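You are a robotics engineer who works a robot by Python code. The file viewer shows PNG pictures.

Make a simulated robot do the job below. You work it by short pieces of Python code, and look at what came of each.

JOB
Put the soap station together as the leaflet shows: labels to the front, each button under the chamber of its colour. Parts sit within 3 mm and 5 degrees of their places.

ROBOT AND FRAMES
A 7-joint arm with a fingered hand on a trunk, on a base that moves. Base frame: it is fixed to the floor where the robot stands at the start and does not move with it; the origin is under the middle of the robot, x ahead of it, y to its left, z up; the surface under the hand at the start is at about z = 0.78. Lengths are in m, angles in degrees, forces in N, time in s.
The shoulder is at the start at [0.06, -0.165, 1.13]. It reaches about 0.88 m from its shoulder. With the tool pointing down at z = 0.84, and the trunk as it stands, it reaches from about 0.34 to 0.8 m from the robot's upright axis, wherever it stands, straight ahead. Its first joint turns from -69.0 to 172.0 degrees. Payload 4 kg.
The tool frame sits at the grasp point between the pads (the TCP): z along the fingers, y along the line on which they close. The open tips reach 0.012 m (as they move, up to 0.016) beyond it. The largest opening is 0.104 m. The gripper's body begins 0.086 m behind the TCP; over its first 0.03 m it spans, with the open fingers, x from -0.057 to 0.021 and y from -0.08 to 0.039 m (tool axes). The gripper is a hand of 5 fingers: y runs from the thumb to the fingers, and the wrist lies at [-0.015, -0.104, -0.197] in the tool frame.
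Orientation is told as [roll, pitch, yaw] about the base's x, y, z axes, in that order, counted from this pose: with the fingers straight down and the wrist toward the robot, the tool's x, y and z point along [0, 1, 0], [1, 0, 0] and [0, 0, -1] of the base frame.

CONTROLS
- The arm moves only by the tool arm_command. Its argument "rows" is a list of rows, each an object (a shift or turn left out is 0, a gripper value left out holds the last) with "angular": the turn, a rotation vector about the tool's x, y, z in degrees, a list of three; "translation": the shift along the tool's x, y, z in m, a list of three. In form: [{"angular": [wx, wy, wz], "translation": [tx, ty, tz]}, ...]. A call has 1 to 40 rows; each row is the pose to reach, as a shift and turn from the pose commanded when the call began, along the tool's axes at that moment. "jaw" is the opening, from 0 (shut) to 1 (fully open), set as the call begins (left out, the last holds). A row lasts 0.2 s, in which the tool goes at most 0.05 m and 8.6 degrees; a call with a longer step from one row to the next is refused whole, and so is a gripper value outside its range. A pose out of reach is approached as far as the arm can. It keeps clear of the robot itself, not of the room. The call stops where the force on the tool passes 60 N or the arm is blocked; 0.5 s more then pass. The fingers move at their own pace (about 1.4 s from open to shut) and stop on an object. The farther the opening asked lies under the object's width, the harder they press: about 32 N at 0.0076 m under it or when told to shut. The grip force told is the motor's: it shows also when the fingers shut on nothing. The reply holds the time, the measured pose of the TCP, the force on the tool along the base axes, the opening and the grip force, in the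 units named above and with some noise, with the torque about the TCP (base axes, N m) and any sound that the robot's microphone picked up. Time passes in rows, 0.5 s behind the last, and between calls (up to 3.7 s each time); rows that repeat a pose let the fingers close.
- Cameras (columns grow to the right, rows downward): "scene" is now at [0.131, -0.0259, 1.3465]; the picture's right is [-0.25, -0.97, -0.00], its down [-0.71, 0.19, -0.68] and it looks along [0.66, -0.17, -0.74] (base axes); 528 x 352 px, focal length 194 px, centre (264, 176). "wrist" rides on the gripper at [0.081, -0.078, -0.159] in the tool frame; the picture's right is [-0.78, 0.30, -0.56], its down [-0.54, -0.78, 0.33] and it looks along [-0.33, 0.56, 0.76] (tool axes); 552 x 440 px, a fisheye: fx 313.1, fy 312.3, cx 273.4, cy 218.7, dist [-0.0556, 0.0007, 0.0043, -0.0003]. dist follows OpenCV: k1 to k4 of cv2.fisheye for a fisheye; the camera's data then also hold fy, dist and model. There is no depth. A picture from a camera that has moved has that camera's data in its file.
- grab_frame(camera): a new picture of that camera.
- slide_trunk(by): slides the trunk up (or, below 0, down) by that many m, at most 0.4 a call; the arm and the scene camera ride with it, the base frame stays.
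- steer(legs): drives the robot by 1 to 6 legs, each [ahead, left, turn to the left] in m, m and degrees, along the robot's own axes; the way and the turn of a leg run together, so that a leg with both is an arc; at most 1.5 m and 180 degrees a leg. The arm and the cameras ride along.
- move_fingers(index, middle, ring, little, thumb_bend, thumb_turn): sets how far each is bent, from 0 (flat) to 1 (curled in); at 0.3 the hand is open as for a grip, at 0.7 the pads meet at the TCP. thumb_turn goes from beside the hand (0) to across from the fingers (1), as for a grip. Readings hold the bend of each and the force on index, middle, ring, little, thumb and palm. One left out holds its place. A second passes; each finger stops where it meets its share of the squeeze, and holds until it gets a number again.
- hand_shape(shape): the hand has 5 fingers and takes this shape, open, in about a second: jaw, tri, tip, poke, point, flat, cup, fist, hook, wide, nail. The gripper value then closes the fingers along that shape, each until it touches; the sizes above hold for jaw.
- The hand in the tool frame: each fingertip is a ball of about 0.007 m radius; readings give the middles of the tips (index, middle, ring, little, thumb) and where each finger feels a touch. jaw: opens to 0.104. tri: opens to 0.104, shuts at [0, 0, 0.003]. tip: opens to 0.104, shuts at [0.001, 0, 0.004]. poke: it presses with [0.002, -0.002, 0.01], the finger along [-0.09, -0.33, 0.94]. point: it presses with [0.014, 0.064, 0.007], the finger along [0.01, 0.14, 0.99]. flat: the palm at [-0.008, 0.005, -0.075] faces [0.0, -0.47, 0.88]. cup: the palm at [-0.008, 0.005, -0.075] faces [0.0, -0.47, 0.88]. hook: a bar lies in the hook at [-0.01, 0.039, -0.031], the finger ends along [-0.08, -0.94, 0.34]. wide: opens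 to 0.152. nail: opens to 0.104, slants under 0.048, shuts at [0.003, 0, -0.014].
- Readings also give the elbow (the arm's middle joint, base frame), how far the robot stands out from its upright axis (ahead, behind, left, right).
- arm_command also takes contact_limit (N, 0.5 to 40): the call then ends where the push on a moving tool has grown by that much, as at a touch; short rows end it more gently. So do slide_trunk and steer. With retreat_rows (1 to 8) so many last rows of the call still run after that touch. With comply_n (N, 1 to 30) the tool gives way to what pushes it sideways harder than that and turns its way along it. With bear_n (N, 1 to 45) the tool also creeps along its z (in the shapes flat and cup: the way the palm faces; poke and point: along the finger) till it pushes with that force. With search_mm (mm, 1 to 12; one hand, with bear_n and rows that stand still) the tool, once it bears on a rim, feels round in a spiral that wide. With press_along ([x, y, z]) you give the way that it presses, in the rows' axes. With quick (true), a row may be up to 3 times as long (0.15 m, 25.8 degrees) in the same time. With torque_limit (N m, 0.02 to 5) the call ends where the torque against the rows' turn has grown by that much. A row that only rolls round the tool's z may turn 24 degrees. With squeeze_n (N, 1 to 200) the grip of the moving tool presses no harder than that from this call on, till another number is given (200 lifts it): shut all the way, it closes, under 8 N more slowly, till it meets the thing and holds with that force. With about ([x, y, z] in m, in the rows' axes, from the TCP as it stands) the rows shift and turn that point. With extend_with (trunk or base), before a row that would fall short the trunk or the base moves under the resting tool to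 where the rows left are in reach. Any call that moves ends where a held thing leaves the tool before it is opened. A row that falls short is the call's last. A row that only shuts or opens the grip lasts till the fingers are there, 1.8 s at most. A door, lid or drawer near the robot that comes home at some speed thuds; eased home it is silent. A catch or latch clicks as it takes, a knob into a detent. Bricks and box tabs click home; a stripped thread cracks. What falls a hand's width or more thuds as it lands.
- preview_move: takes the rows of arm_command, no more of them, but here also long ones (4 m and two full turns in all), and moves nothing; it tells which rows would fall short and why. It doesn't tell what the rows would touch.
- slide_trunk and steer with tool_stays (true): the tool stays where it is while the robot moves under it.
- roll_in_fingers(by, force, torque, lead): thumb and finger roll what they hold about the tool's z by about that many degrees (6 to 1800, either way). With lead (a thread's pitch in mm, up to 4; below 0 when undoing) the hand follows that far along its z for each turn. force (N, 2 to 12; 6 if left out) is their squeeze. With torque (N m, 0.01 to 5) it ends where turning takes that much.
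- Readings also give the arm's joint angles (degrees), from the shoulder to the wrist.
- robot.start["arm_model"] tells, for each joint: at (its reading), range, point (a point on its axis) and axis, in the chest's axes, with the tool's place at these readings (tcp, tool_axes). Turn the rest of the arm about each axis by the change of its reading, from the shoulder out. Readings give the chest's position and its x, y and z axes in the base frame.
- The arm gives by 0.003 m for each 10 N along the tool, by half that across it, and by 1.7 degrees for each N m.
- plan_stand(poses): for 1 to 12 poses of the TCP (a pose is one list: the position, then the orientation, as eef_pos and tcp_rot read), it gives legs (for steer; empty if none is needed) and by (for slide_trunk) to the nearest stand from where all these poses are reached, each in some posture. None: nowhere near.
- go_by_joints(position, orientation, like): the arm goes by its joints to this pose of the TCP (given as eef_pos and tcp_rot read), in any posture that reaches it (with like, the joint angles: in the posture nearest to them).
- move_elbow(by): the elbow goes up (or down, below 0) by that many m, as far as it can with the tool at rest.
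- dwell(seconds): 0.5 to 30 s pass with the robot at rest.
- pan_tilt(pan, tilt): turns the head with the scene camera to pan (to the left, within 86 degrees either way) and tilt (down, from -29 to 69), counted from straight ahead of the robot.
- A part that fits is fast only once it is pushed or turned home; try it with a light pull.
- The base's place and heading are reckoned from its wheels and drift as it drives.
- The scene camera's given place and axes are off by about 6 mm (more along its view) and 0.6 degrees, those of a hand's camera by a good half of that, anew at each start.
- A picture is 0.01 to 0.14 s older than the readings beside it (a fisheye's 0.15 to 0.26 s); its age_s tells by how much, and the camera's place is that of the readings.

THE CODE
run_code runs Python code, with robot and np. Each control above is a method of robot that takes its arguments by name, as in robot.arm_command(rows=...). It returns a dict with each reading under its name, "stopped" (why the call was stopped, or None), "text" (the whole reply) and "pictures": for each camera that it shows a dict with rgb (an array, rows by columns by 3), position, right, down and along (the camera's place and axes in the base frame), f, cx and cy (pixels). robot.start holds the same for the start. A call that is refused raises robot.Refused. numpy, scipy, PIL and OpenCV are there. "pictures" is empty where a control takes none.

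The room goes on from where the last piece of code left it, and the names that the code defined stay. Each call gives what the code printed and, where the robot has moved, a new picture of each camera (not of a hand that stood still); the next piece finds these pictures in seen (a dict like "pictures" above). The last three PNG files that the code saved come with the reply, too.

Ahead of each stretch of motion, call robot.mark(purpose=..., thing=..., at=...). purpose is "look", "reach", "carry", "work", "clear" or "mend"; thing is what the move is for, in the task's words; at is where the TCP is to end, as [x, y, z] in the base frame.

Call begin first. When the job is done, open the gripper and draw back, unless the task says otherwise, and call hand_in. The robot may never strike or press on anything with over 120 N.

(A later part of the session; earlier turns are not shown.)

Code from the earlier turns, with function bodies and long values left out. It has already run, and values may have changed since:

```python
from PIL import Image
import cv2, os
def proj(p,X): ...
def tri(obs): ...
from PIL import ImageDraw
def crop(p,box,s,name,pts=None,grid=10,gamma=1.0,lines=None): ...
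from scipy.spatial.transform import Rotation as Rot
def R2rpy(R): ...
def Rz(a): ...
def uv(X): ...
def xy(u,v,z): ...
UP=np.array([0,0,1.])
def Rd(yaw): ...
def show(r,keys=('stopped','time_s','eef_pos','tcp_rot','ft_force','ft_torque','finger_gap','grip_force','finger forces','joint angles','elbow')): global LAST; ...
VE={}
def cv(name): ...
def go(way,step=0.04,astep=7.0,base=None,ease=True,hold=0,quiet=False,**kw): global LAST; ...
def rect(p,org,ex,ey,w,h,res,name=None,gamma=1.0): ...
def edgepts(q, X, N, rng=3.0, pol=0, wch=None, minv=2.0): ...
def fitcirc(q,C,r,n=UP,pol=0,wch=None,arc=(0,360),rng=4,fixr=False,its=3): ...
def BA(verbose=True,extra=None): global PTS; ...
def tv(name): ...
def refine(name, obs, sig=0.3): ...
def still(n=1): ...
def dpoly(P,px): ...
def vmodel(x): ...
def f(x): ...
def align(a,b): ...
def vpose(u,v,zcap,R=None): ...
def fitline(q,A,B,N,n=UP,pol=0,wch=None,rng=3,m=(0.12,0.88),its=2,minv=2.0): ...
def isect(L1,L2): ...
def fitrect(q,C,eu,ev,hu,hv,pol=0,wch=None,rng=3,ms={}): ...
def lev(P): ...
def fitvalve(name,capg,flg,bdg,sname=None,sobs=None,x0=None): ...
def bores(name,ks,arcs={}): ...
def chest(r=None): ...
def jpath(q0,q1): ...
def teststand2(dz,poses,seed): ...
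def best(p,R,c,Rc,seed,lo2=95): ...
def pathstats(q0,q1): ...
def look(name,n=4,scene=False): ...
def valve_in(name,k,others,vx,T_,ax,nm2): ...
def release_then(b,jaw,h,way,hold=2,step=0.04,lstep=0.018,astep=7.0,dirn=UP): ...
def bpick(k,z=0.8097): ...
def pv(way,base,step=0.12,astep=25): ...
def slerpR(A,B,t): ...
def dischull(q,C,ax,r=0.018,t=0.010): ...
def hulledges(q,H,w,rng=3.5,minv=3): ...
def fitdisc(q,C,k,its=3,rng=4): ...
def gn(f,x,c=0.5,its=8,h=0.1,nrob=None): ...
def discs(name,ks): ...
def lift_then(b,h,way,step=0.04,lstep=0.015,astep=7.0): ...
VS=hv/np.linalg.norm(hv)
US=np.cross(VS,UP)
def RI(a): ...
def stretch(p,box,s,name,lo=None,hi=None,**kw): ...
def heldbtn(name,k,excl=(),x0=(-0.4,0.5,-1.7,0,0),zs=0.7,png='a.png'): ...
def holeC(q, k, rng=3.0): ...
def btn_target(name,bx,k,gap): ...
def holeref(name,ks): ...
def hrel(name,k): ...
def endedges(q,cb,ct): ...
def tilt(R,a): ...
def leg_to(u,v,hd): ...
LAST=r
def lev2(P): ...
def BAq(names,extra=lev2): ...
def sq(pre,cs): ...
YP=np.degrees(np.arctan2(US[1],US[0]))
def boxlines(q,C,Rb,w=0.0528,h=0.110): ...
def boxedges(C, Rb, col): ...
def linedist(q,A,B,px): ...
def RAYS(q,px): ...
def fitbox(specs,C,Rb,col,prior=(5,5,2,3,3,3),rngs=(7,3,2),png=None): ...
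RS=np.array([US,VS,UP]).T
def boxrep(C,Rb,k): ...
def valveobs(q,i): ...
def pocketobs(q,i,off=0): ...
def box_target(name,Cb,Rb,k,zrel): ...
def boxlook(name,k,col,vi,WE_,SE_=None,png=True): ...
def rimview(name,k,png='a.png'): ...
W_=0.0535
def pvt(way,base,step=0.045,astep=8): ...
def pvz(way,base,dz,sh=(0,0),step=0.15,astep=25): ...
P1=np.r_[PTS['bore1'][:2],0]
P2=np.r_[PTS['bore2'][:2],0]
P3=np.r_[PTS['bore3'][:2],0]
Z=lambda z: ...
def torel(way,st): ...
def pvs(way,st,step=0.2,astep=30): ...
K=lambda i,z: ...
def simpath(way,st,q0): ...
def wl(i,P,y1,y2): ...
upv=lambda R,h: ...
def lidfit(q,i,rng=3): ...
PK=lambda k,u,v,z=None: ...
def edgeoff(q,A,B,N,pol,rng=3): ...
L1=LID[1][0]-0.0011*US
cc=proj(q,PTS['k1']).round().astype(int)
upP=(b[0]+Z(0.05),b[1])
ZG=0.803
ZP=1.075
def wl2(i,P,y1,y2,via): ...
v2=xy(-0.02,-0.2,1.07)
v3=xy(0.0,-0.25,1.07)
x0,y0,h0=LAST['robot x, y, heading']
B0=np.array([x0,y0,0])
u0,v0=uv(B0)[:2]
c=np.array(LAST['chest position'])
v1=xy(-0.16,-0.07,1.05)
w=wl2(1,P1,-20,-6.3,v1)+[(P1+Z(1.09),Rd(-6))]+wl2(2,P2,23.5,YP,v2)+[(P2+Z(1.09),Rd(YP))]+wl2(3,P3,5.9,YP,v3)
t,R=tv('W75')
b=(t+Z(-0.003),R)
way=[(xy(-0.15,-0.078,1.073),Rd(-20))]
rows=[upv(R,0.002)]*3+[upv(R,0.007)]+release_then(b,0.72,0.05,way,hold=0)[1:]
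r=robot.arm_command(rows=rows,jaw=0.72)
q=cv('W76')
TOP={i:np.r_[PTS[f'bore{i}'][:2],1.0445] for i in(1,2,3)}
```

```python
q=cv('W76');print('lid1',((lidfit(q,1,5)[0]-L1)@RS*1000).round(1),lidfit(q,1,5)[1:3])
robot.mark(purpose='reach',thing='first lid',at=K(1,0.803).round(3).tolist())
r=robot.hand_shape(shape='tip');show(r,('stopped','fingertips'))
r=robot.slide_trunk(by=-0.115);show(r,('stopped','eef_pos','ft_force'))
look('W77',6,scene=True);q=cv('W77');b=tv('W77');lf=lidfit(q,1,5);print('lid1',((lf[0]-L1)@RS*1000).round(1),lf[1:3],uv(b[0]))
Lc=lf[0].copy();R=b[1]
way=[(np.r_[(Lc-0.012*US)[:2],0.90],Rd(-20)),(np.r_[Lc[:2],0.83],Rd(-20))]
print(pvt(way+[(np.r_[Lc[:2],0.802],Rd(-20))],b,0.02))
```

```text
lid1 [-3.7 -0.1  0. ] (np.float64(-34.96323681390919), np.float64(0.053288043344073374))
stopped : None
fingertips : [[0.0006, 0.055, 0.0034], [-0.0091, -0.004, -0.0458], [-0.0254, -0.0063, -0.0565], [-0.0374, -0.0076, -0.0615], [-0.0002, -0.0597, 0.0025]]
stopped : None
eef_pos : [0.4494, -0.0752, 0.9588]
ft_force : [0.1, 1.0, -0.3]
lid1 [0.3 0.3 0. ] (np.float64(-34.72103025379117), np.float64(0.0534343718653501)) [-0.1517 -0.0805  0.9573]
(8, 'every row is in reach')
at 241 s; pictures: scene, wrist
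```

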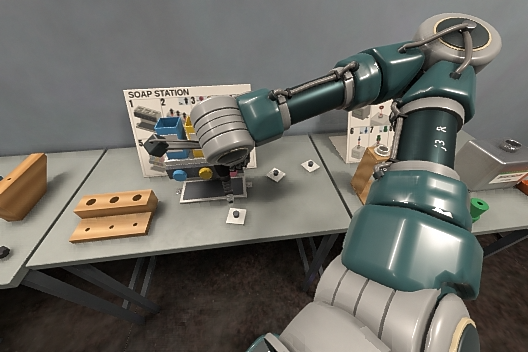

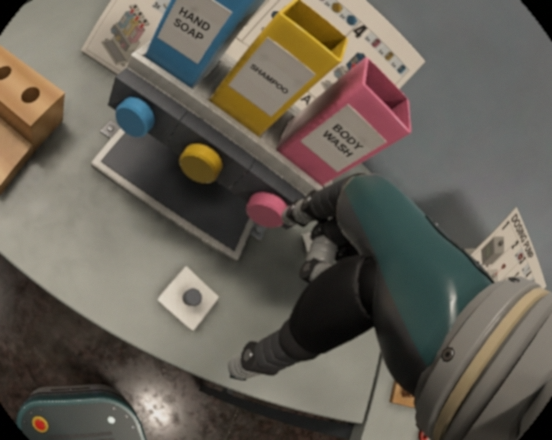

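```python
Xb,e=tri([(cv('W76'),212.5,248.0),(cv('W77'),265.5,212.0),(cv('S65'),234.5,196.0)]);print(uv(Xb),e)
if uv(Xb)[0]>-0.088:
    way=[(np.r_[(Lc-0.014*US)[:2],0.925],Rd(-20)),(np.r_[(Lc-0.008*US)[:2],0.87],Rd(-20)),(np.r_[Lc[:2],0.828],Rd(-20))]
    r=go(way,0.025,base=b,jaw=0.33);print(r['fingertips'])
    look('W78',8,scene=True);q=cv('W78');t,R=tv('W78');lf=lidfit(q,1,5)
    print('lid1',((lf[0]-L1)@RS*1000).round(1),lf[1:3],lf[4],'in tool',R.T@(lf[0]-t)*1000)
    crop(q,(160,220,340,380),5,'a.png',pts=lf[3])
```

```text
[-0.0789 -0.0765  0.9162] [array([ 0.5, -1.5]), array([1.4, 1. ]), array([-0.3,  0.6])]
stopped : None
time_s : 244.8
eef_pos : [0.4565, -0.0788, 0.8293]
tcp_rot : [-0.3, 0.3, -20.0]
ft_force : [-0.9, -0.4, -0.5]
ft_torque : [0.01, 0.0, -0.01]
finger_gap : 0.029
grip_force : 0.1
finger forces : [0.0, 0.0, 0.0, 0.1, 0.0, 0.0]
joint angles : [-51.7, 125.4, 32.6, 139.6, 50.3, -75.8, 124.0]
elbow : [0.3289, -0.3238, 1.1981]
  + joints allow a turn about the tool's z of : [60.0, -360.0]
[[0.0018, 0.0174, 0.0037], [-0.0073, -0.0041, -0.0479], [-0.0249, -0.0075, -0.0563], [-0.0362, -0.0086, -0.0629], [0.0007, -0.0179, 0.0019]]
lid1 [ 0.1 -1.5  0. ] (np.float64(-34.985625143752266), np.float64(0.053652988919834235)) [np.float64(0.01), np.float64(0.1), np.float64(0.09), np.float64(0.07)] in tool [ 0.0819  1.7762 40.6256]
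at 245 s; pictures: scene, wrist, a.png
```

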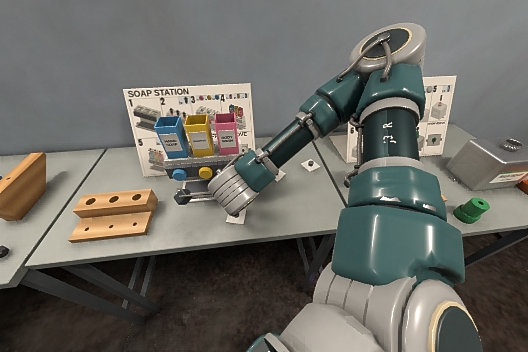

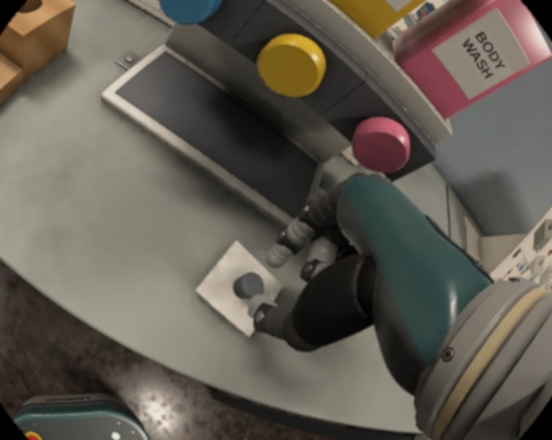

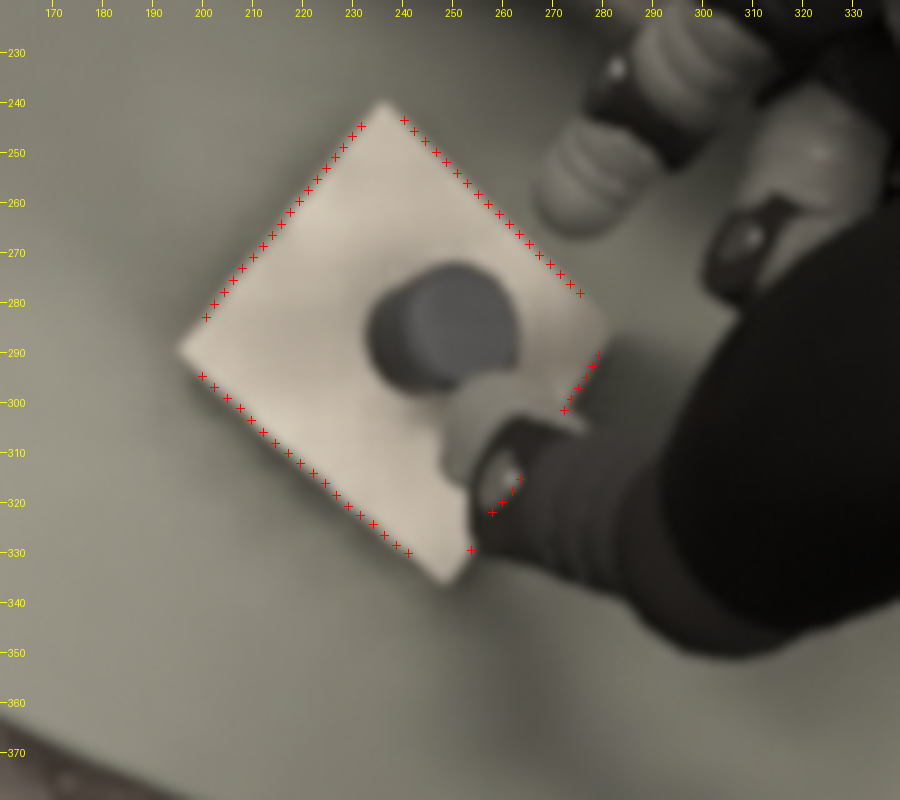

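```python
Ck,rk,px,e=fitcirc(q,np.r_[lf[0][:2],0.8022],0.008,pol=1,arc=(-110,10),rng=3);print((Ck-lf[0])*1000,rk*2000,e)
tg=np.r_[lf[0][:2],0.788+0.0138]-R@np.array([0.0012,0,0])
rows=[{'translation':(R.T@((tg-t)*[1,1,f])).tolist()} for f in (0.15,0.4,0.65,0.85,1)]
r=robot.arm_command(rows=rows,jaw=0.38,contact_limit=3);show(r,('stopped','eef_pos','ft_force','finger forces','fingertips'))
if not r['stopped']:
    r=robot.arm_command(rows=still(3),jaw=0,squeeze_n=12);show(r);print(r['fingertips'])
look('W79',8,scene=True);q=cv('W79');t,R=tv('W79');lf=lidfit(q,1,5)
print('lid1',((lf[0]-L1)@RS*1000).round(1),lf[1:3],lf[4],'in tool',R.T@(lf[0]-t)*1000)
crop(q,(190,200,350,360),6,'a.png',pts=lf[3])
```

```text
[-0.4078 -0.1651 14.1924] 20.539570193917275 0.09060607682283361
stopped : None
eef_pos : [0.4579, -0.0803, 0.8023]
ft_force : [0.7, 0.2, 0.4]
finger forces : [0.0, 0.0, 0.1, 0.0, 0.0, 0.0]
fingertips : [[0.0002, 0.0258, 0.0029], [-0.0092, -0.0047, -0.0472], [-0.0248, -0.0074, -0.055], [-0.0357, -0.0086, -0.0622], [-0.0003, -0.0274, 0.0021]]
  + joints allow a turn about the tool's z of : [60.0, -360.0]
stopped : None
time_s : 248.4
eef_pos : [0.458, -0.0801, 0.8024]
tcp_rot : [-0.3, 0.3, -20.0]
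ft_force : [0.9, -0.6, -0.1]
ft_torque : [0.03, 0.02, 0.05]
finger_gap : 0.0161
grip_force : 12.1
finger forces : [11.6, 0.1, 0.0, 0.0, 11.5, 0.0]
joint angles : [-54.4, 128.5, 29.0, 138.1, 45.8, -73.0, 128.7]
elbow : [0.3428, -0.3104, 1.1933]
  + mean force : [-0.12, 0.11, 0.03]
  + touch : [[0.0011, 0.0088, 0.0036], None, None, None, [-0.0002, -0.0103, 0.0025]]
  + joints allow a turn about the tool's z of : [60.0, -360.0]
[[0.0014, 0.0132, 0.004], [-0.0079, -0.0031, -0.0531], [-0.0255, -0.0071, -0.0612], [-0.0356, -0.0063, -0.066], [-0.001, -0.015, 0.0025]]
lid1 [ 0.  -1.2  0. ] (np.float64(-32.139308733317584), np.float64(0.05527450184168993)) [np.float64(0.04), np.float64(0.09), np.float64(0.09), np.float64(0.06)] in tool [ 0.9218  0.0843 14.4803]
at 248 s; pictures: scene, wrist, a.png
```

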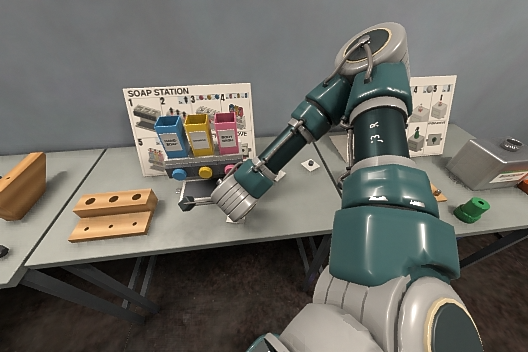

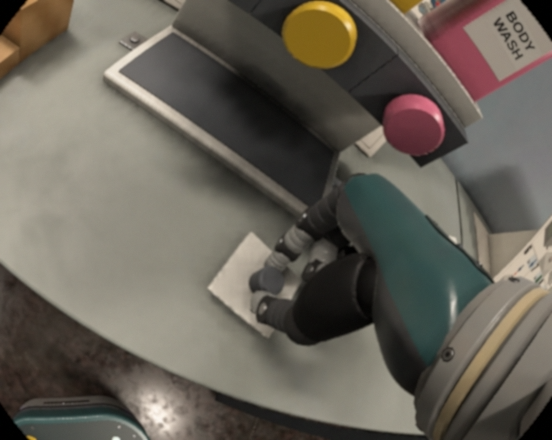

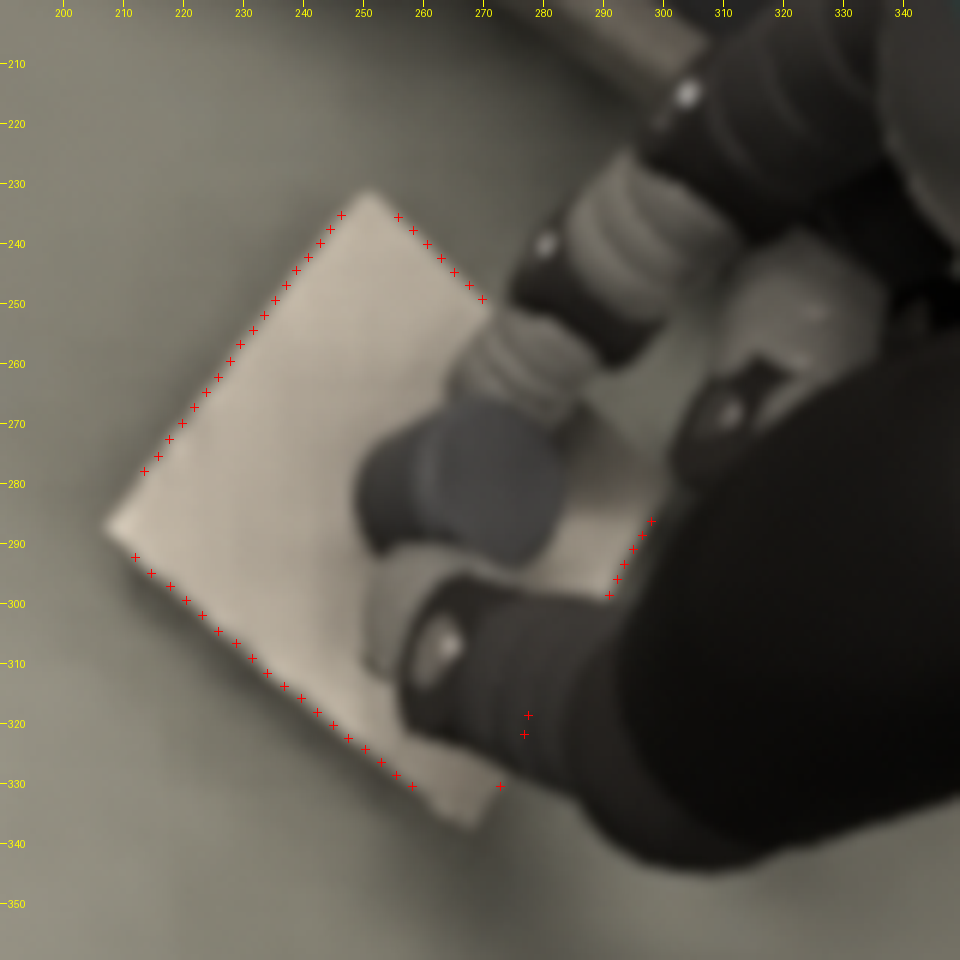

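```python
def lidedges(C,Rl,s=0.0537):
    P=lambda a,b_:C+Rl@np.array([a*s/2,b_*s/2,0]);d,l,_=Rl.T
    return dict(B=(P(1,1),P(1,-1),d),R=(P(1,-1),P(-1,-1),-l),F=(P(-1,-1),P(-1,1),-d),L=(P(-1,1),P(1,1),l))
def lidlines(q,C,Rl,s=0.0537): return [proj(q,A+np.linspace(0,1,10)[:,None]*(B-A)) for A,B,_ in lidedges(C,Rl,s).values()]
def fitsq(q,C0,R0,edges,prior=(3,3,0.5,0.3,0.3,5),rngs=(5,2.5,1.5),s=0.0537,png=None):
    # edges: name->(t0,t1,weights)
    md=lambda x:(C0+R0@x[:3]/1000,R0@Rot.from_rotvec(np.radians(x[3:])).as_matrix());x=np.zeros(6)
    for rng in rngs:
        E=lidedges(*md(x),s);meas=[]
        for nm,(t0,t1,w) in edges.items():
            A,B,N=E[nm[0]];tt=np.linspace(t0,t1,12);px=edgepts(q,A+tt[:,None]*(B-A),np.tile(N,(12,1)),rng,wch=w,minv=1.5)
            if len(px): meas.append((nm,px,RAYS(q,px)))
        def f(x):
            E=lidedges(*md(x),s);r=[]
            for nm,px,D in meas:
                n=np.cross(E[nm[0]][0]-q['position'],E[nm[0]][1]-q['position']);r.append(D@n/np.linalg.norm(n)*q['f']/0.7)
            return np.r_[np.concatenate(r),x/np.array(prior)]
        x=gn(f,x,0.8,its=6,h=0.05,nrob=sum(len(m[1]) for m in meas))
    r=f(x);i=0;out=[]
    for nm,px,D in meas: out.append(f'{nm}:{np.median(r[i:i+len(px)])*.7:.1f}({len(px)})');i+=len(px)
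    print('sq',x.round(1),' '.join(out));C,Rl=md(x)
    if png: crop(q,png[0],png[1],png[2],lines=lidlines(q,C,Rl,s),pts=np.concatenate([m[1] for m in meas]))
    return C,Rl
DK=-np.ones(3)/3
Cl,Rl=fitsq(q,lf[0],Rz(-32.5),{'L':(.08,.92,DK),'F':(.15,.92,DK),'B':(.06,.35,DK),'R':(.35,.52,DK)})
inl=(R.T@(Cl-t),R.T@Rl);yl=Rot.from_matrix(Rl).as_euler('xyz',degrees=True);print(inl[0]*1000,yl,R2rpy(R))
yt=R2rpy(R)[2]+YP-yl[2];b=(t,R);Rt=Rz(YP-yl[2])@R
hv=np.r_[(TOP[1]-Rt@inl[0])[:2],1.0755]
way=[(xy(-0.16,-0.07,0.9),R),(xy(-0.145,-0.02,1.06),Rz(5)@R),(xy(-0.09,0.04,1.088),Rt),(hv+[0,0,0.008]-0.015*US,Rt),(hv,Rt)]
rows=lift_then(b,0.02,way,step=0.035,lstep=0.01);txt=robot.preview_move(rows=rows)['text'];print(len(rows),txt[:200])
if txt.startswith('every'):
    robot.mark(purpose='carry',thing='first lid onto the blue chamber',at=np.r_[hv[:2],1.062].round(3).tolist())
    r=robot.arm_command(rows=rows);show(r);print(r['fingertips'])
    look('W80',8,scene=True);q=cv('W80');t,R=tv('W80');print(RS.T@(t-TOP[1])*1000,R2rpy(R))
    crop(q,(170,200,350,380),6,'a.png',lines=lidlines(q,t+R@inl[0],R@inl[1])+boxlines(q,TOP[1],RS,W_,0.099)[:8])
    cc=proj(cv('S80'),TOP[2]).round().astype(int);crop(cv('S80'),(cc[0]-55,cc[1]-35,cc[0]+50,cc[1]+50),10,'b.png')
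```

```text
sq [-0.3  0.3  0.5 -0.  -0.2 -0.7] L:-0.1(12) F:-0.2(12) B:-0.2(12) R:-0.8(3)
[ 1.2449 -0.1841 13.9538] [ -0.0179  -0.2304 -33.1619] [ -0.2987   0.3235 -20.1829]
17 every row is in reach
fingertips at the last pose, as now bent (base frame): [[0.644, 0.011, 1.072], [0.628, 0.005, 1.129], [0.622, -0.012, 1.137], [0.62, -0.023, 1.142], [0.617, 0.014, 1.074]]
stopped : None
time_s : 252.2
eef_pos : [0.6305, 0.0121, 1.0784]
tcp_rot : [-0.2, 0.4, -6.9]
ft_force : [-0.9, -0.3, -0.9]
ft_torque : [-0.01, 0.01, -0.01]
finger_gap : 0.0148
grip_force : 12.2
finger forces : [11.5, 0.0, 0.0, 0.1, 11.2, 0.1]
joint angles : [-44.0, 141.4, 57.4, 93.2, 89.7, -74.3, 70.4]
elbow : [0.3354, -0.25, 1.2774]
  + touch : [[0.0007, 0.008, 0.0032], None, None, None, [0.0005, -0.0093, 0.0022]]
  + joints allow a turn about the tool's z of : [30.0, -120.0]
[[0.0014, 0.0132, 0.004], [-0.0075, -0.0016, -0.0591], [-0.0248, -0.0053, -0.0653], [-0.037, -0.006, -0.0703], [0.0013, -0.015, 0.0032]]
[-0.7078 -0.6913 33.0004] [-0.1304  0.2858 -7.1306]
at 252 s; pictures: scene, wrist, a.png, b.png
```

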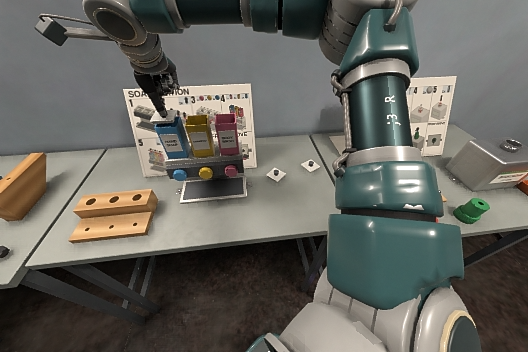

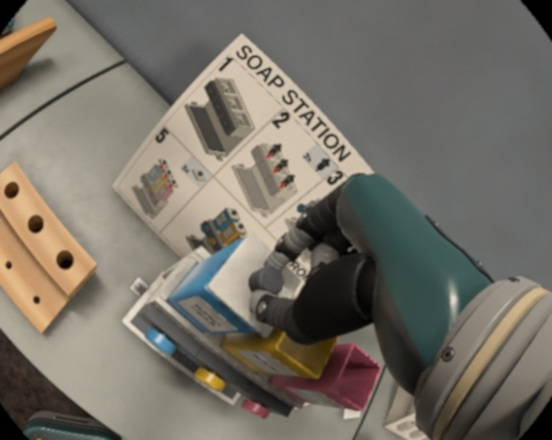

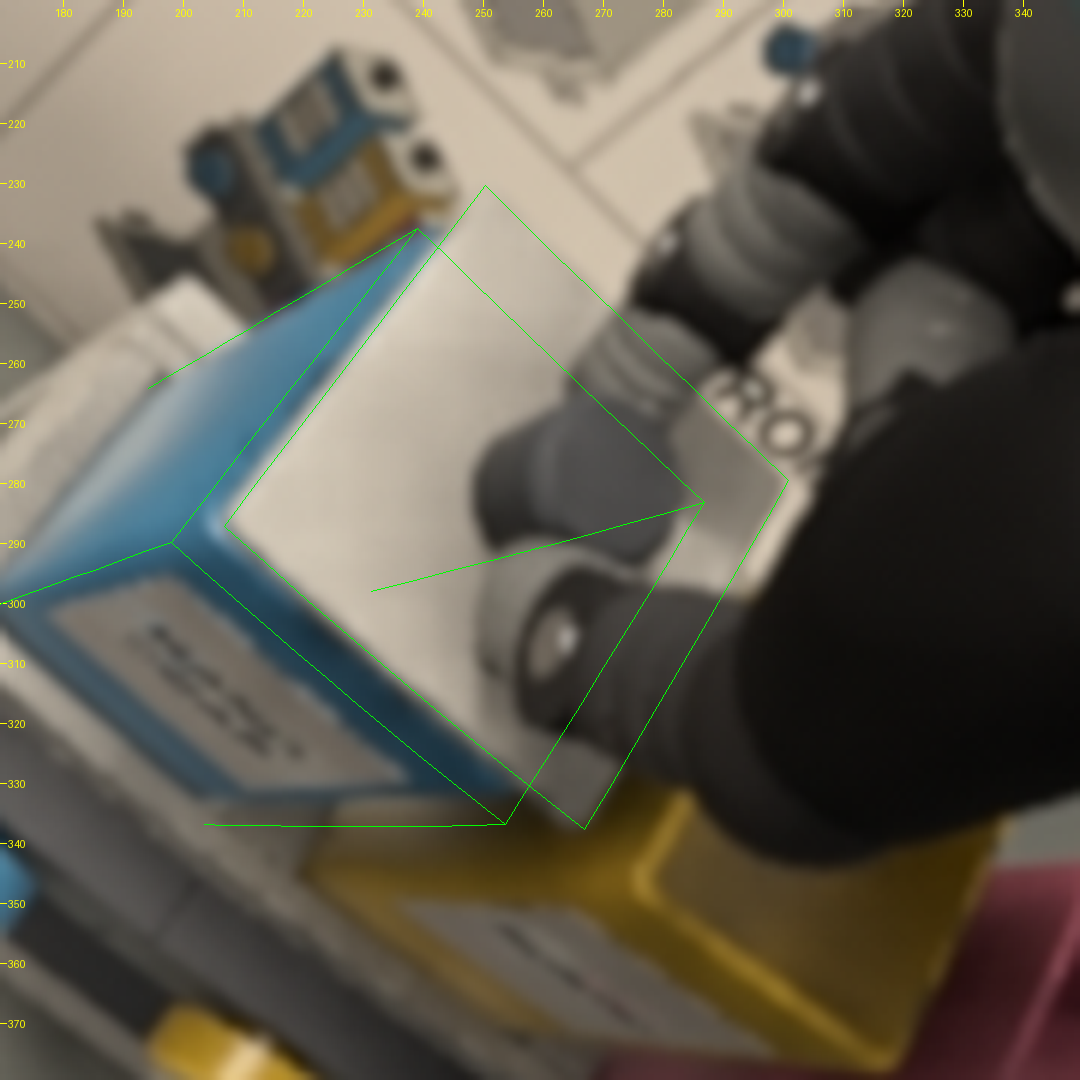

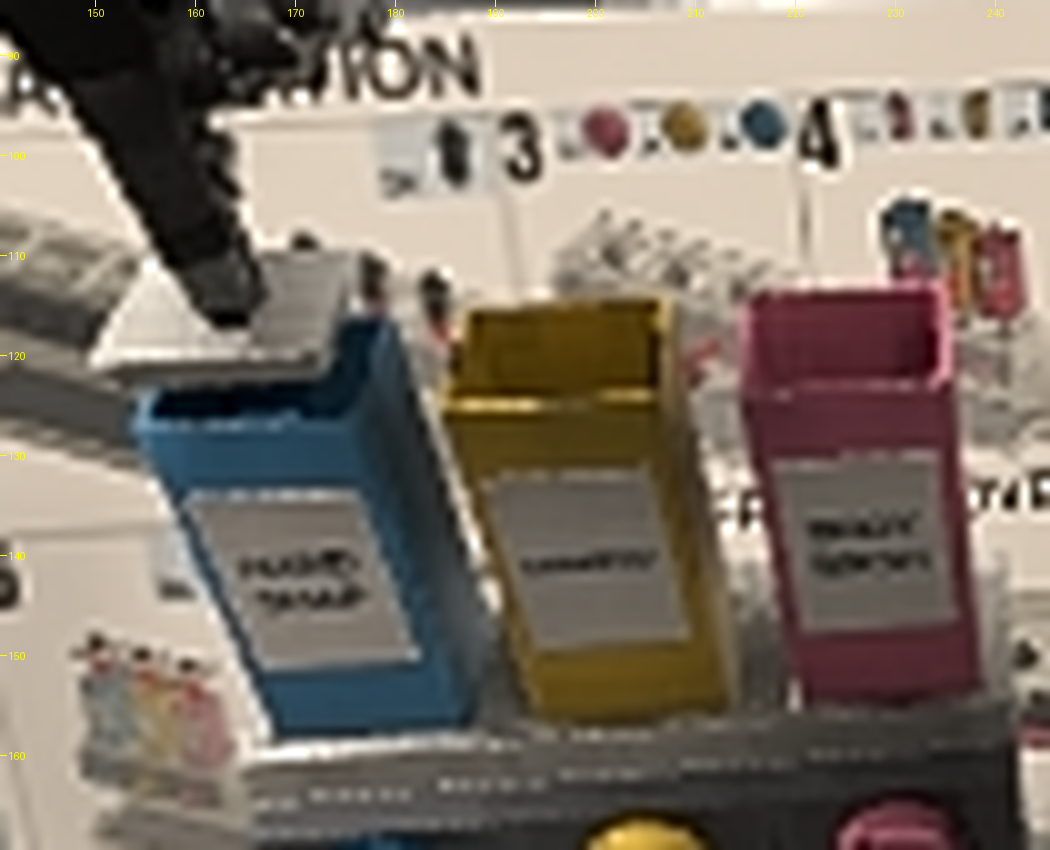

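```python
def topview(name,C,Cl=None,Rl=None,png='a.png',gamma=0.7):
    q=cv(name);rect(q,C+0.045*US+0.05*VS,-VS,-US,0.1,0.09,0.0001,png,gamma=gamma)
    I=Image.open(png);d=ImageDraw.Draw(I);h=W_/2*1e4;d.rectangle([500-h,450-h,500+h,450+h],outline=(0,255,0))
    if Cl is not None:
        for A,B,_ in lidedges(Cl,Rl).values(): d.line([(500-(X-C)@VS*1e4,450-(X-C)@US*1e4) for X in(A,B)],fill=(255,0,0))
    for x in range(100,1000,50): d.line([x,0,x,8],fill=(255,0,0));d.text((x-6,10),str((500-x)//10),fill=(255,0,0))
    for y in range(50,900,50): d.line([0,y,8,y],fill=(255,0,0));d.text((10,y-5),str((450-y)//10),fill=(255,0,0))
    I.save(png)
q=cv('W80');t,R=tv('W80')
Ct,Rt_=fitbox([(q,{'vBL':(0.03,0.6),'vFR':(0.05,0.8)},1.0,1)],TOP[1]+0.002*US+0.001*VS,RS,'b',prior=(5,5,0.3,0.2,0.2,0.3),rngs=(5,3,2),png=[((160,220,300,350),7,'b.png')])
print(RS.T@(Ct-TOP[1])*1000)
Cl,Rl=fitsq(q,t+R@inl[0],R@inl[1],{'F':(.25,.92,DK),'B':(.65,.92,-DK),'R':(.08,.5,-DK),'L':(.08,.8,np.array([-1,0,0.6]))},prior=(1,1,0.5,1,1,2),rngs=(2,1.5))
print('lid',RS.T@(Cl-Ct)*1000,Rot.from_matrix(RS.T@Rl).as_rotvec(degrees=True))
topview('W80',Ct,Cl,Rl)
```

```text
box [ 2.9 -2.3  0.  -0.1  0.1 -0. ] sd [0.5 0.4 0.3 0.2 0.2 0.3] vBL:-0.1(12) vFR:-0.0(12)
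[ 4.8695 -1.2541  0.    ]
sq [-0.2  0.6  0.1 -0.5  0.2 -1.4] F:0.0(12) B:-0.0(11) R:-0.2(5) L:-0.2(12)
lid [-6.3317  2.2722 19.1167] [-0.3857 -0.0762 -1.1622]
at 252 s; pictures: b.png, a.png
```

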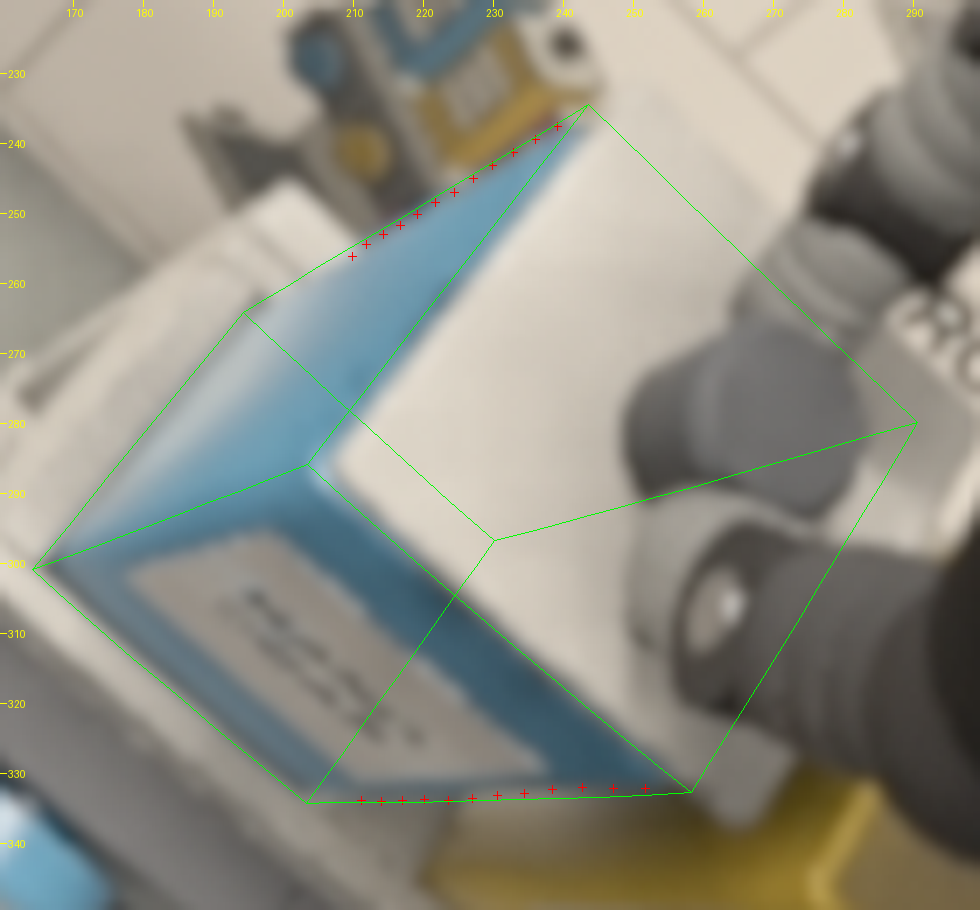

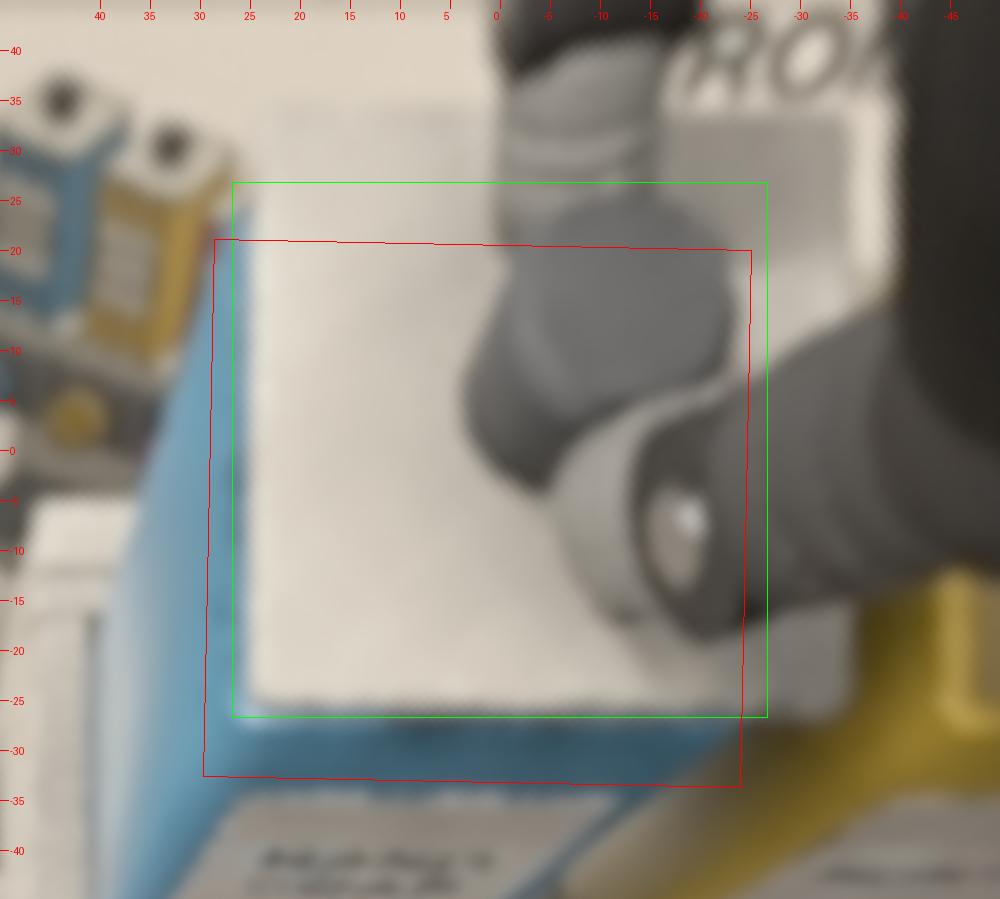

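```python
inl=(R.T@(Cl-t),R.T@Rl)
Rn=Rz(1.0)@R;tg=Cl+0.0053*US-0.0018*VS+Z(-0.009)-Rn@inl[0]
r=go([(tg,Rn)],step=0.006,base=(t,R),quiet=True,contact_limit=3);print(r['eef_pos'],r['tcp_rot'],r['ft_force'])
look('W81',8,scene=True);q=cv('W81');t,R=tv('W81');print(RS.T@(t-TOP[1])*1000,R2rpy(R))
Ct2,_=fitbox([(q,{'vBL':(0.03,0.6),'vFR':(0.05,0.8)},1.0,1)],Ct,RS,'b',prior=(5,5,0.3,0.2,0.2,0.3),rngs=(4,3,2))
Cl,Rl=fitsq(q,t+R@inl[0],R@inl[1],{'F':(.25,.92,DK),'B':(.65,.92,-DK),'R':(.08,.5,-DK),'L':(.08,.8,np.array([-1,0,0.6]))},prior=(1,1,0.5,1,1,2),rngs=(2,1.5))
print('lid',RS.T@(Cl-Ct2)*1000,Rot.from_matrix(RS.T@Rl).as_rotvec(degrees=True))
topview('W81',Ct2,Cl,Rl)
crop(cv('S81'),(140,95,200,145),16,'b.png')
```

```text
[0.6355, 0.0087, 1.0666] [-0.1, 0.3, -6.4] [0.3, 0.4, 0.2]
[ 5.1788 -1.1813 22.9434] [-0.0628  0.1818 -6.6639]
box [-3.6  1.6  0.  -0.1  0.1  0. ] sd [0.5 0.4 0.3 0.2 0.2 0.3] vBL:-0.0(12) vFR:-0.1(12)
sq [-0.1  0.   0.1 -0.6 -0.3  0.3] F:-0.1(12) B:-0.0(10) R:-0.1(6) L:-0.1(12)
lid [3.0343 0.1694 9.1996] [-0.8977 -0.4719 -0.4452]
at 253 s; pictures: scene, wrist, a.png, b.png
```

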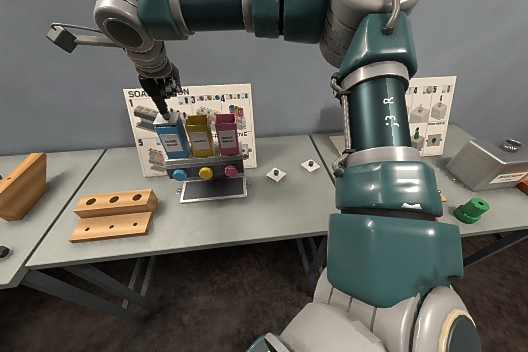

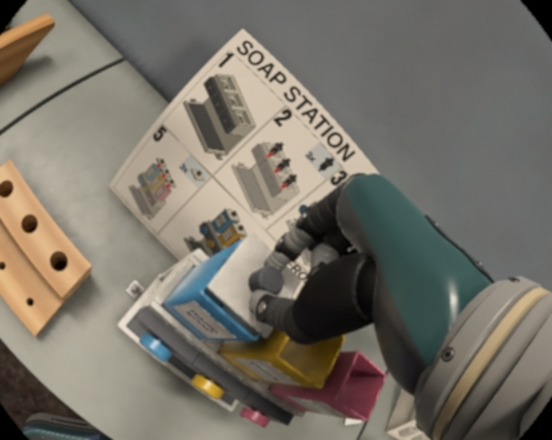

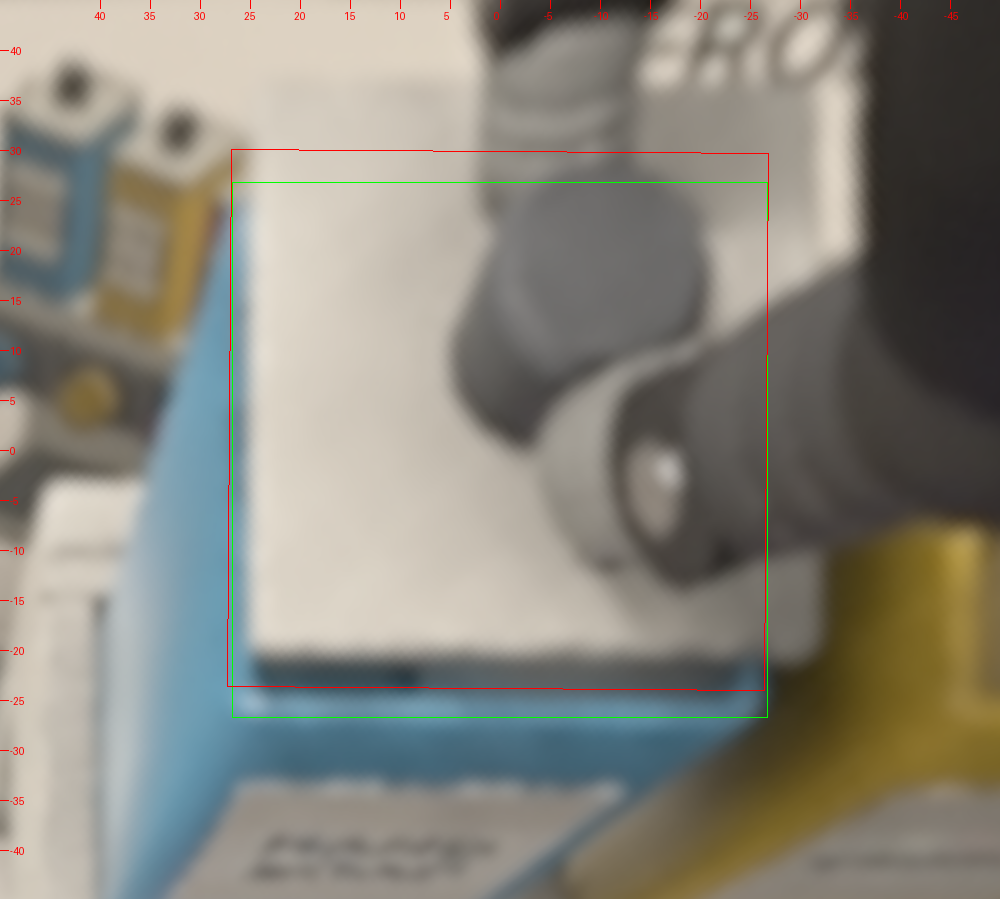

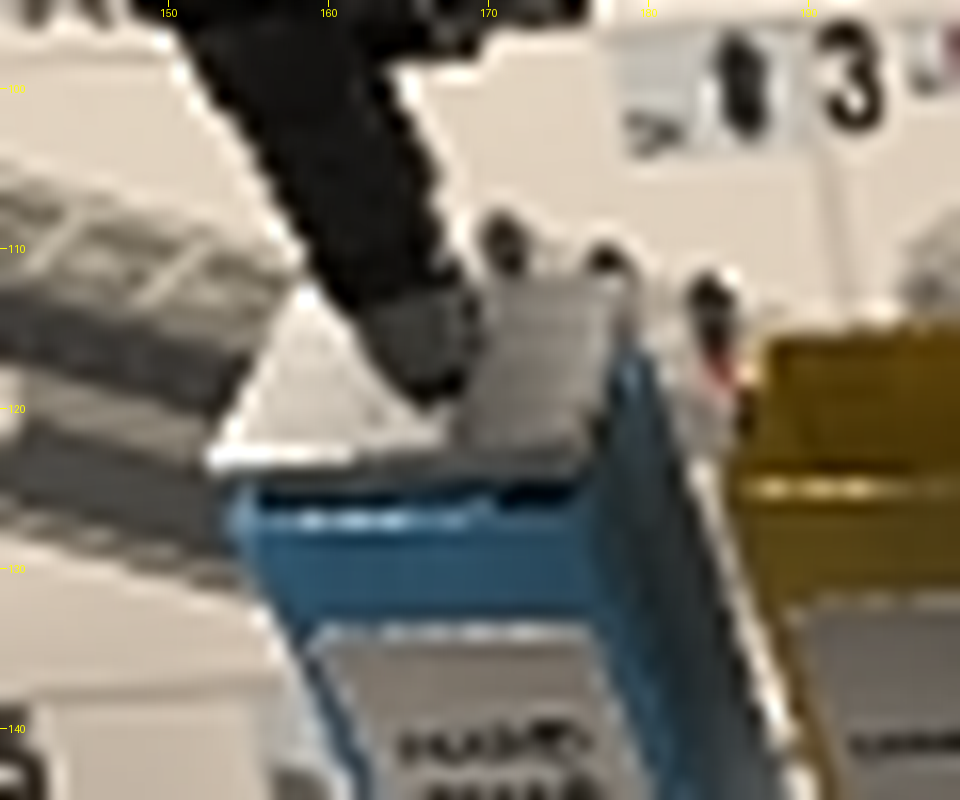

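```python
def reg(qa,qb,X0,ex,ey,w,h,res=0.0005):
    # shift (mm along ex,ey) of the planar patch in qb relative to qa
    A=rect(qa,X0,ex,ey,w,h,res).mean(-1).astype(np.float32);B=rect(qb,X0,ex,ey,w,h,res).mean(-1).astype(np.float32)
    M=np.eye(2,3,dtype=np.float32)
    try: cc,M=cv2.findTransformECC(A,B,M,cv2.MOTION_TRANSLATION,(3,100,1e-6),None,5)
    except Exception as e: return None,0
    return M[:,2]*res*1000,cc
# relative camera motion W80->W81 from several patches
pats={'rackL':(xy(-0.10,0.36,0.81),-VS,-US,0.1,0.08),'tab':(PK('bore1',15,65,0.784),-VS,-US,0.03,0.035),'rimBL':(PK('bore1',50,45),-VS,-US,0.02,0.03),
 'labB':(PK('bore1',-26.75,27,1.03),-VS,-UP,0.054,0.07),'labY':(PK('bore2',-26.75,27,1.02),-VS,-UP,0.054,0.07),'btnB':(PK('bore1',-66,22,0.935),-VS,-UP,0.044,0.044),'btnY':(PK('bore2',-66,22,0.935),-VS,-UP,0.044,0.044)}
qa,qb=cv('W80'),cv('W81');obs=[]
for k,(X0,ex,ey,w,h) in pats.items():
    s,cc=reg(qa,qb,X0,ex,ey,w,h);print(k,s,round(cc,3))
    if s is not None and cc>0.9:
        X=X0+ex*w/2+ey*h/2;obs.append((X,proj(qb,X+(s[0]*ex+s[1]*ey)/1000)))
t0,R0=tv('W80');refine('W81',obs,0.15);t1,R1=tv('W81');print('true move',RS.T@(t1-t0)*1000,Rot.from_matrix(R1@R0.T).as_rotvec(degrees=True))
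VE.pop('W81')
for nm,wn in (('S80','W80'),('S81','W81')):
    qs=cv(nm);tt,RR=tv(wn)
    crop(qs,(140,100,200,140),16,'a.png' if nm=='S80' else 'b.png',grid=5,lines=lidlines(qs,tt+RR@inl[0],RR@inl[1])+boxlines(qs,TOP[1],RS,W_,0.099)[:4])
```

```text
rackL [15.311  3.843] 0.975
tab [-1.9456  3.1612] 0.938
rimBL [-1.638   2.6326] 0.976
labB [ 1.8833 10.4489] 0.903
labY [ 5.3011 10.4497] 0.954
btnB None 0
btnY None 0
W81 ve [ 2.95 -1.73  0.62  0.1   0.01 -0.5 ] res px [-5.6 -7.7  0.7  0.5  0.   0.6  0.   0.  -0.1 -0.8]
true move [ 8.5775 -1.657  -9.6153] [ 0.1587 -0.1003 -0.0385]
at 253 s; pictures: a.png, b.png
```

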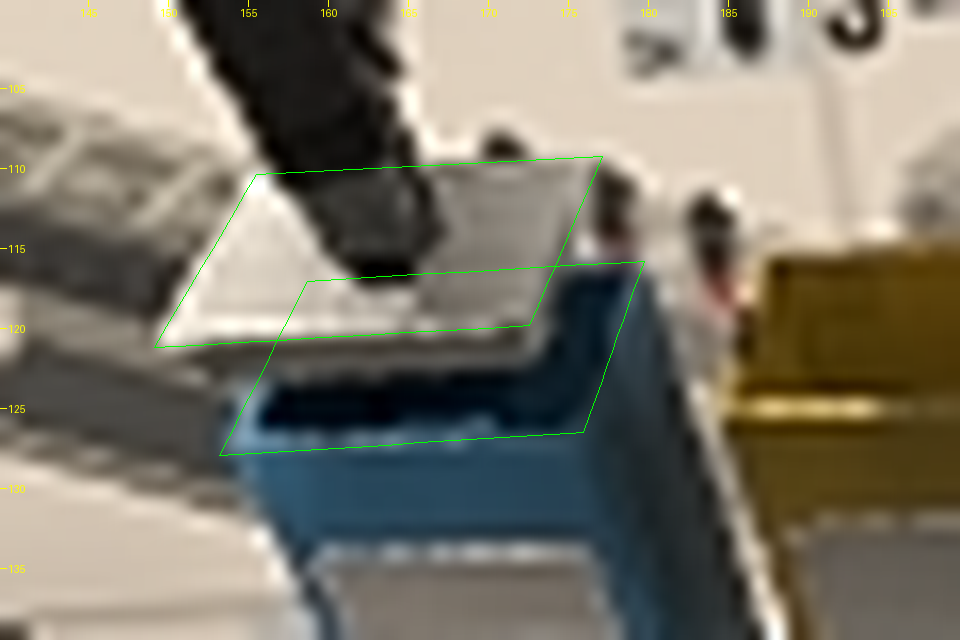

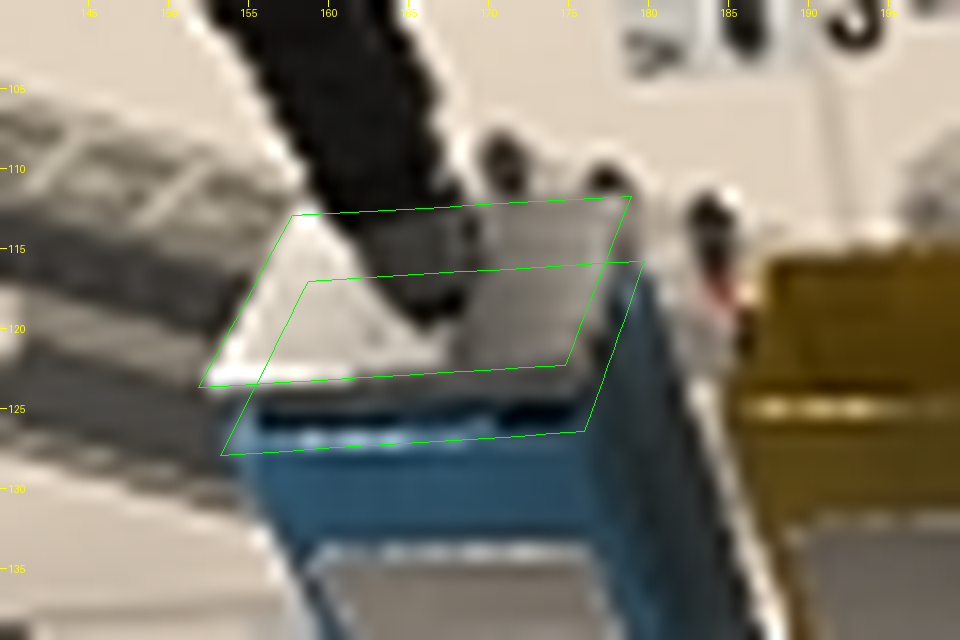

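```python
t,R=tv('W81');d=-0.0026*US+0.0003*VS
rows=[{'translation':(R.T@(d+Z(-z))).tolist()} for z in (0.0,0.001,0.0025,0.004,0.0055,0.007,0.0085,0.010)]
r=robot.arm_command(rows=rows,contact_limit=3);show(r);print(r['fingertips'])
def lidlook(nm,i,col,Ct,edges={'vBL':(0.03,0.6),'vFR':(0.05,0.8)},Lw=(-1,0,0.6),prior=(1,1,0.5,1,1,2),rngs=(2,1.5)):
    look(nm,8,scene=True);q=cv(nm);t,R=tv(nm);print('tcp',RS.T@(t-TOP[i])*1000,R2rpy(R))
    Ct2,_=fitbox([(q,edges,1.0,1)],Ct,RS,col,prior=(5,5,0.3,0.2,0.2,0.3),rngs=(4,3,2))
    Cl,Rl=fitsq(q,t+R@inl[0],R@inl[1],{'F':(.25,.92,DK),'B':(.65,.92,-DK),'R':(.08,.5,-DK),'L':(.08,.8,np.array(Lw))},prior=prior,rngs=rngs)
    print('lid',RS.T@(Cl-Ct2)*1000,Rot.from_matrix(RS.T@Rl).as_rotvec(degrees=True));topview(nm,Ct2,Cl,Rl)
    qs=cv('S'+nm[1:]);cc=proj(qs,TOP[i]).round().astype(int);crop(qs,(cc[0]-30,cc[1]-22,cc[0]+30,cc[1]+18),16,'b.png',grid=5)
    return Ct2,Cl,Rl
Ct3,Cl,Rl=lidlook('W82',1,'b',Ct2)
```

```text
stopped : stopped in row 8: the force on the tool changed by as much as was asked; the commanded pose now lies on the row's line, as far along as the tool got
time_s : 255.4
eef_pos : [0.6318, 0.0095, 1.0624]
tcp_rot : [0.0, 0.4, -6.1]
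ft_force : [-0.3, -0.2, 1.2]
ft_torque : [0.01, -0.01, -0.01]
finger_gap : 0.0148
grip_force : 11.4
finger forces : [10.9, 0.0, 0.0, 0.0, 11.5, 0.0]
joint angles : [-45.0, 140.4, 56.4, 94.3, 88.4, -72.1, 70.4]
elbow : [0.342, -0.2509, 1.2697]
  + touch : [[0.0023, 0.0092, 0.0042], None, None, None, [0.0015, -0.0102, 0.0019]]
  + joints allow a turn about the tool's z of : [40.0, -120.0]
  + heard : snap
  + stopped in row 8 : the force on the tool changed by as much as was asked; the commanded pose now lies on the row's line, as far along as the tool got
[[0.0014, 0.0132, 0.004], [-0.0075, -0.0016, -0.0591], [-0.0248, -0.0053, -0.0653], [-0.037, -0.006, -0.0703], [0.0013, -0.015, 0.0032]]
tcp [ 2.0541 -2.2191 17.5566] [ 0.1347 -0.0611  0.8799]
box [-0.4 -0.9  0.  -0.1  0.1 -0. ] sd [0.5 0.4 0.3 0.2 0.2 0.3] vBL:-0.1(12) vFR:-0.1(12)
sq [-0.   0.   0.1 -0.5  0.  -0.3] F:0.0(12) B:0.1(11) R:-0.2(5) L:-0.1(12)
lid [0.3639 0.0734 3.8081] [-0.7523 -0.0549 -0.5514]
at 255 s; pictures: scene, wrist, a.png, b.png
```

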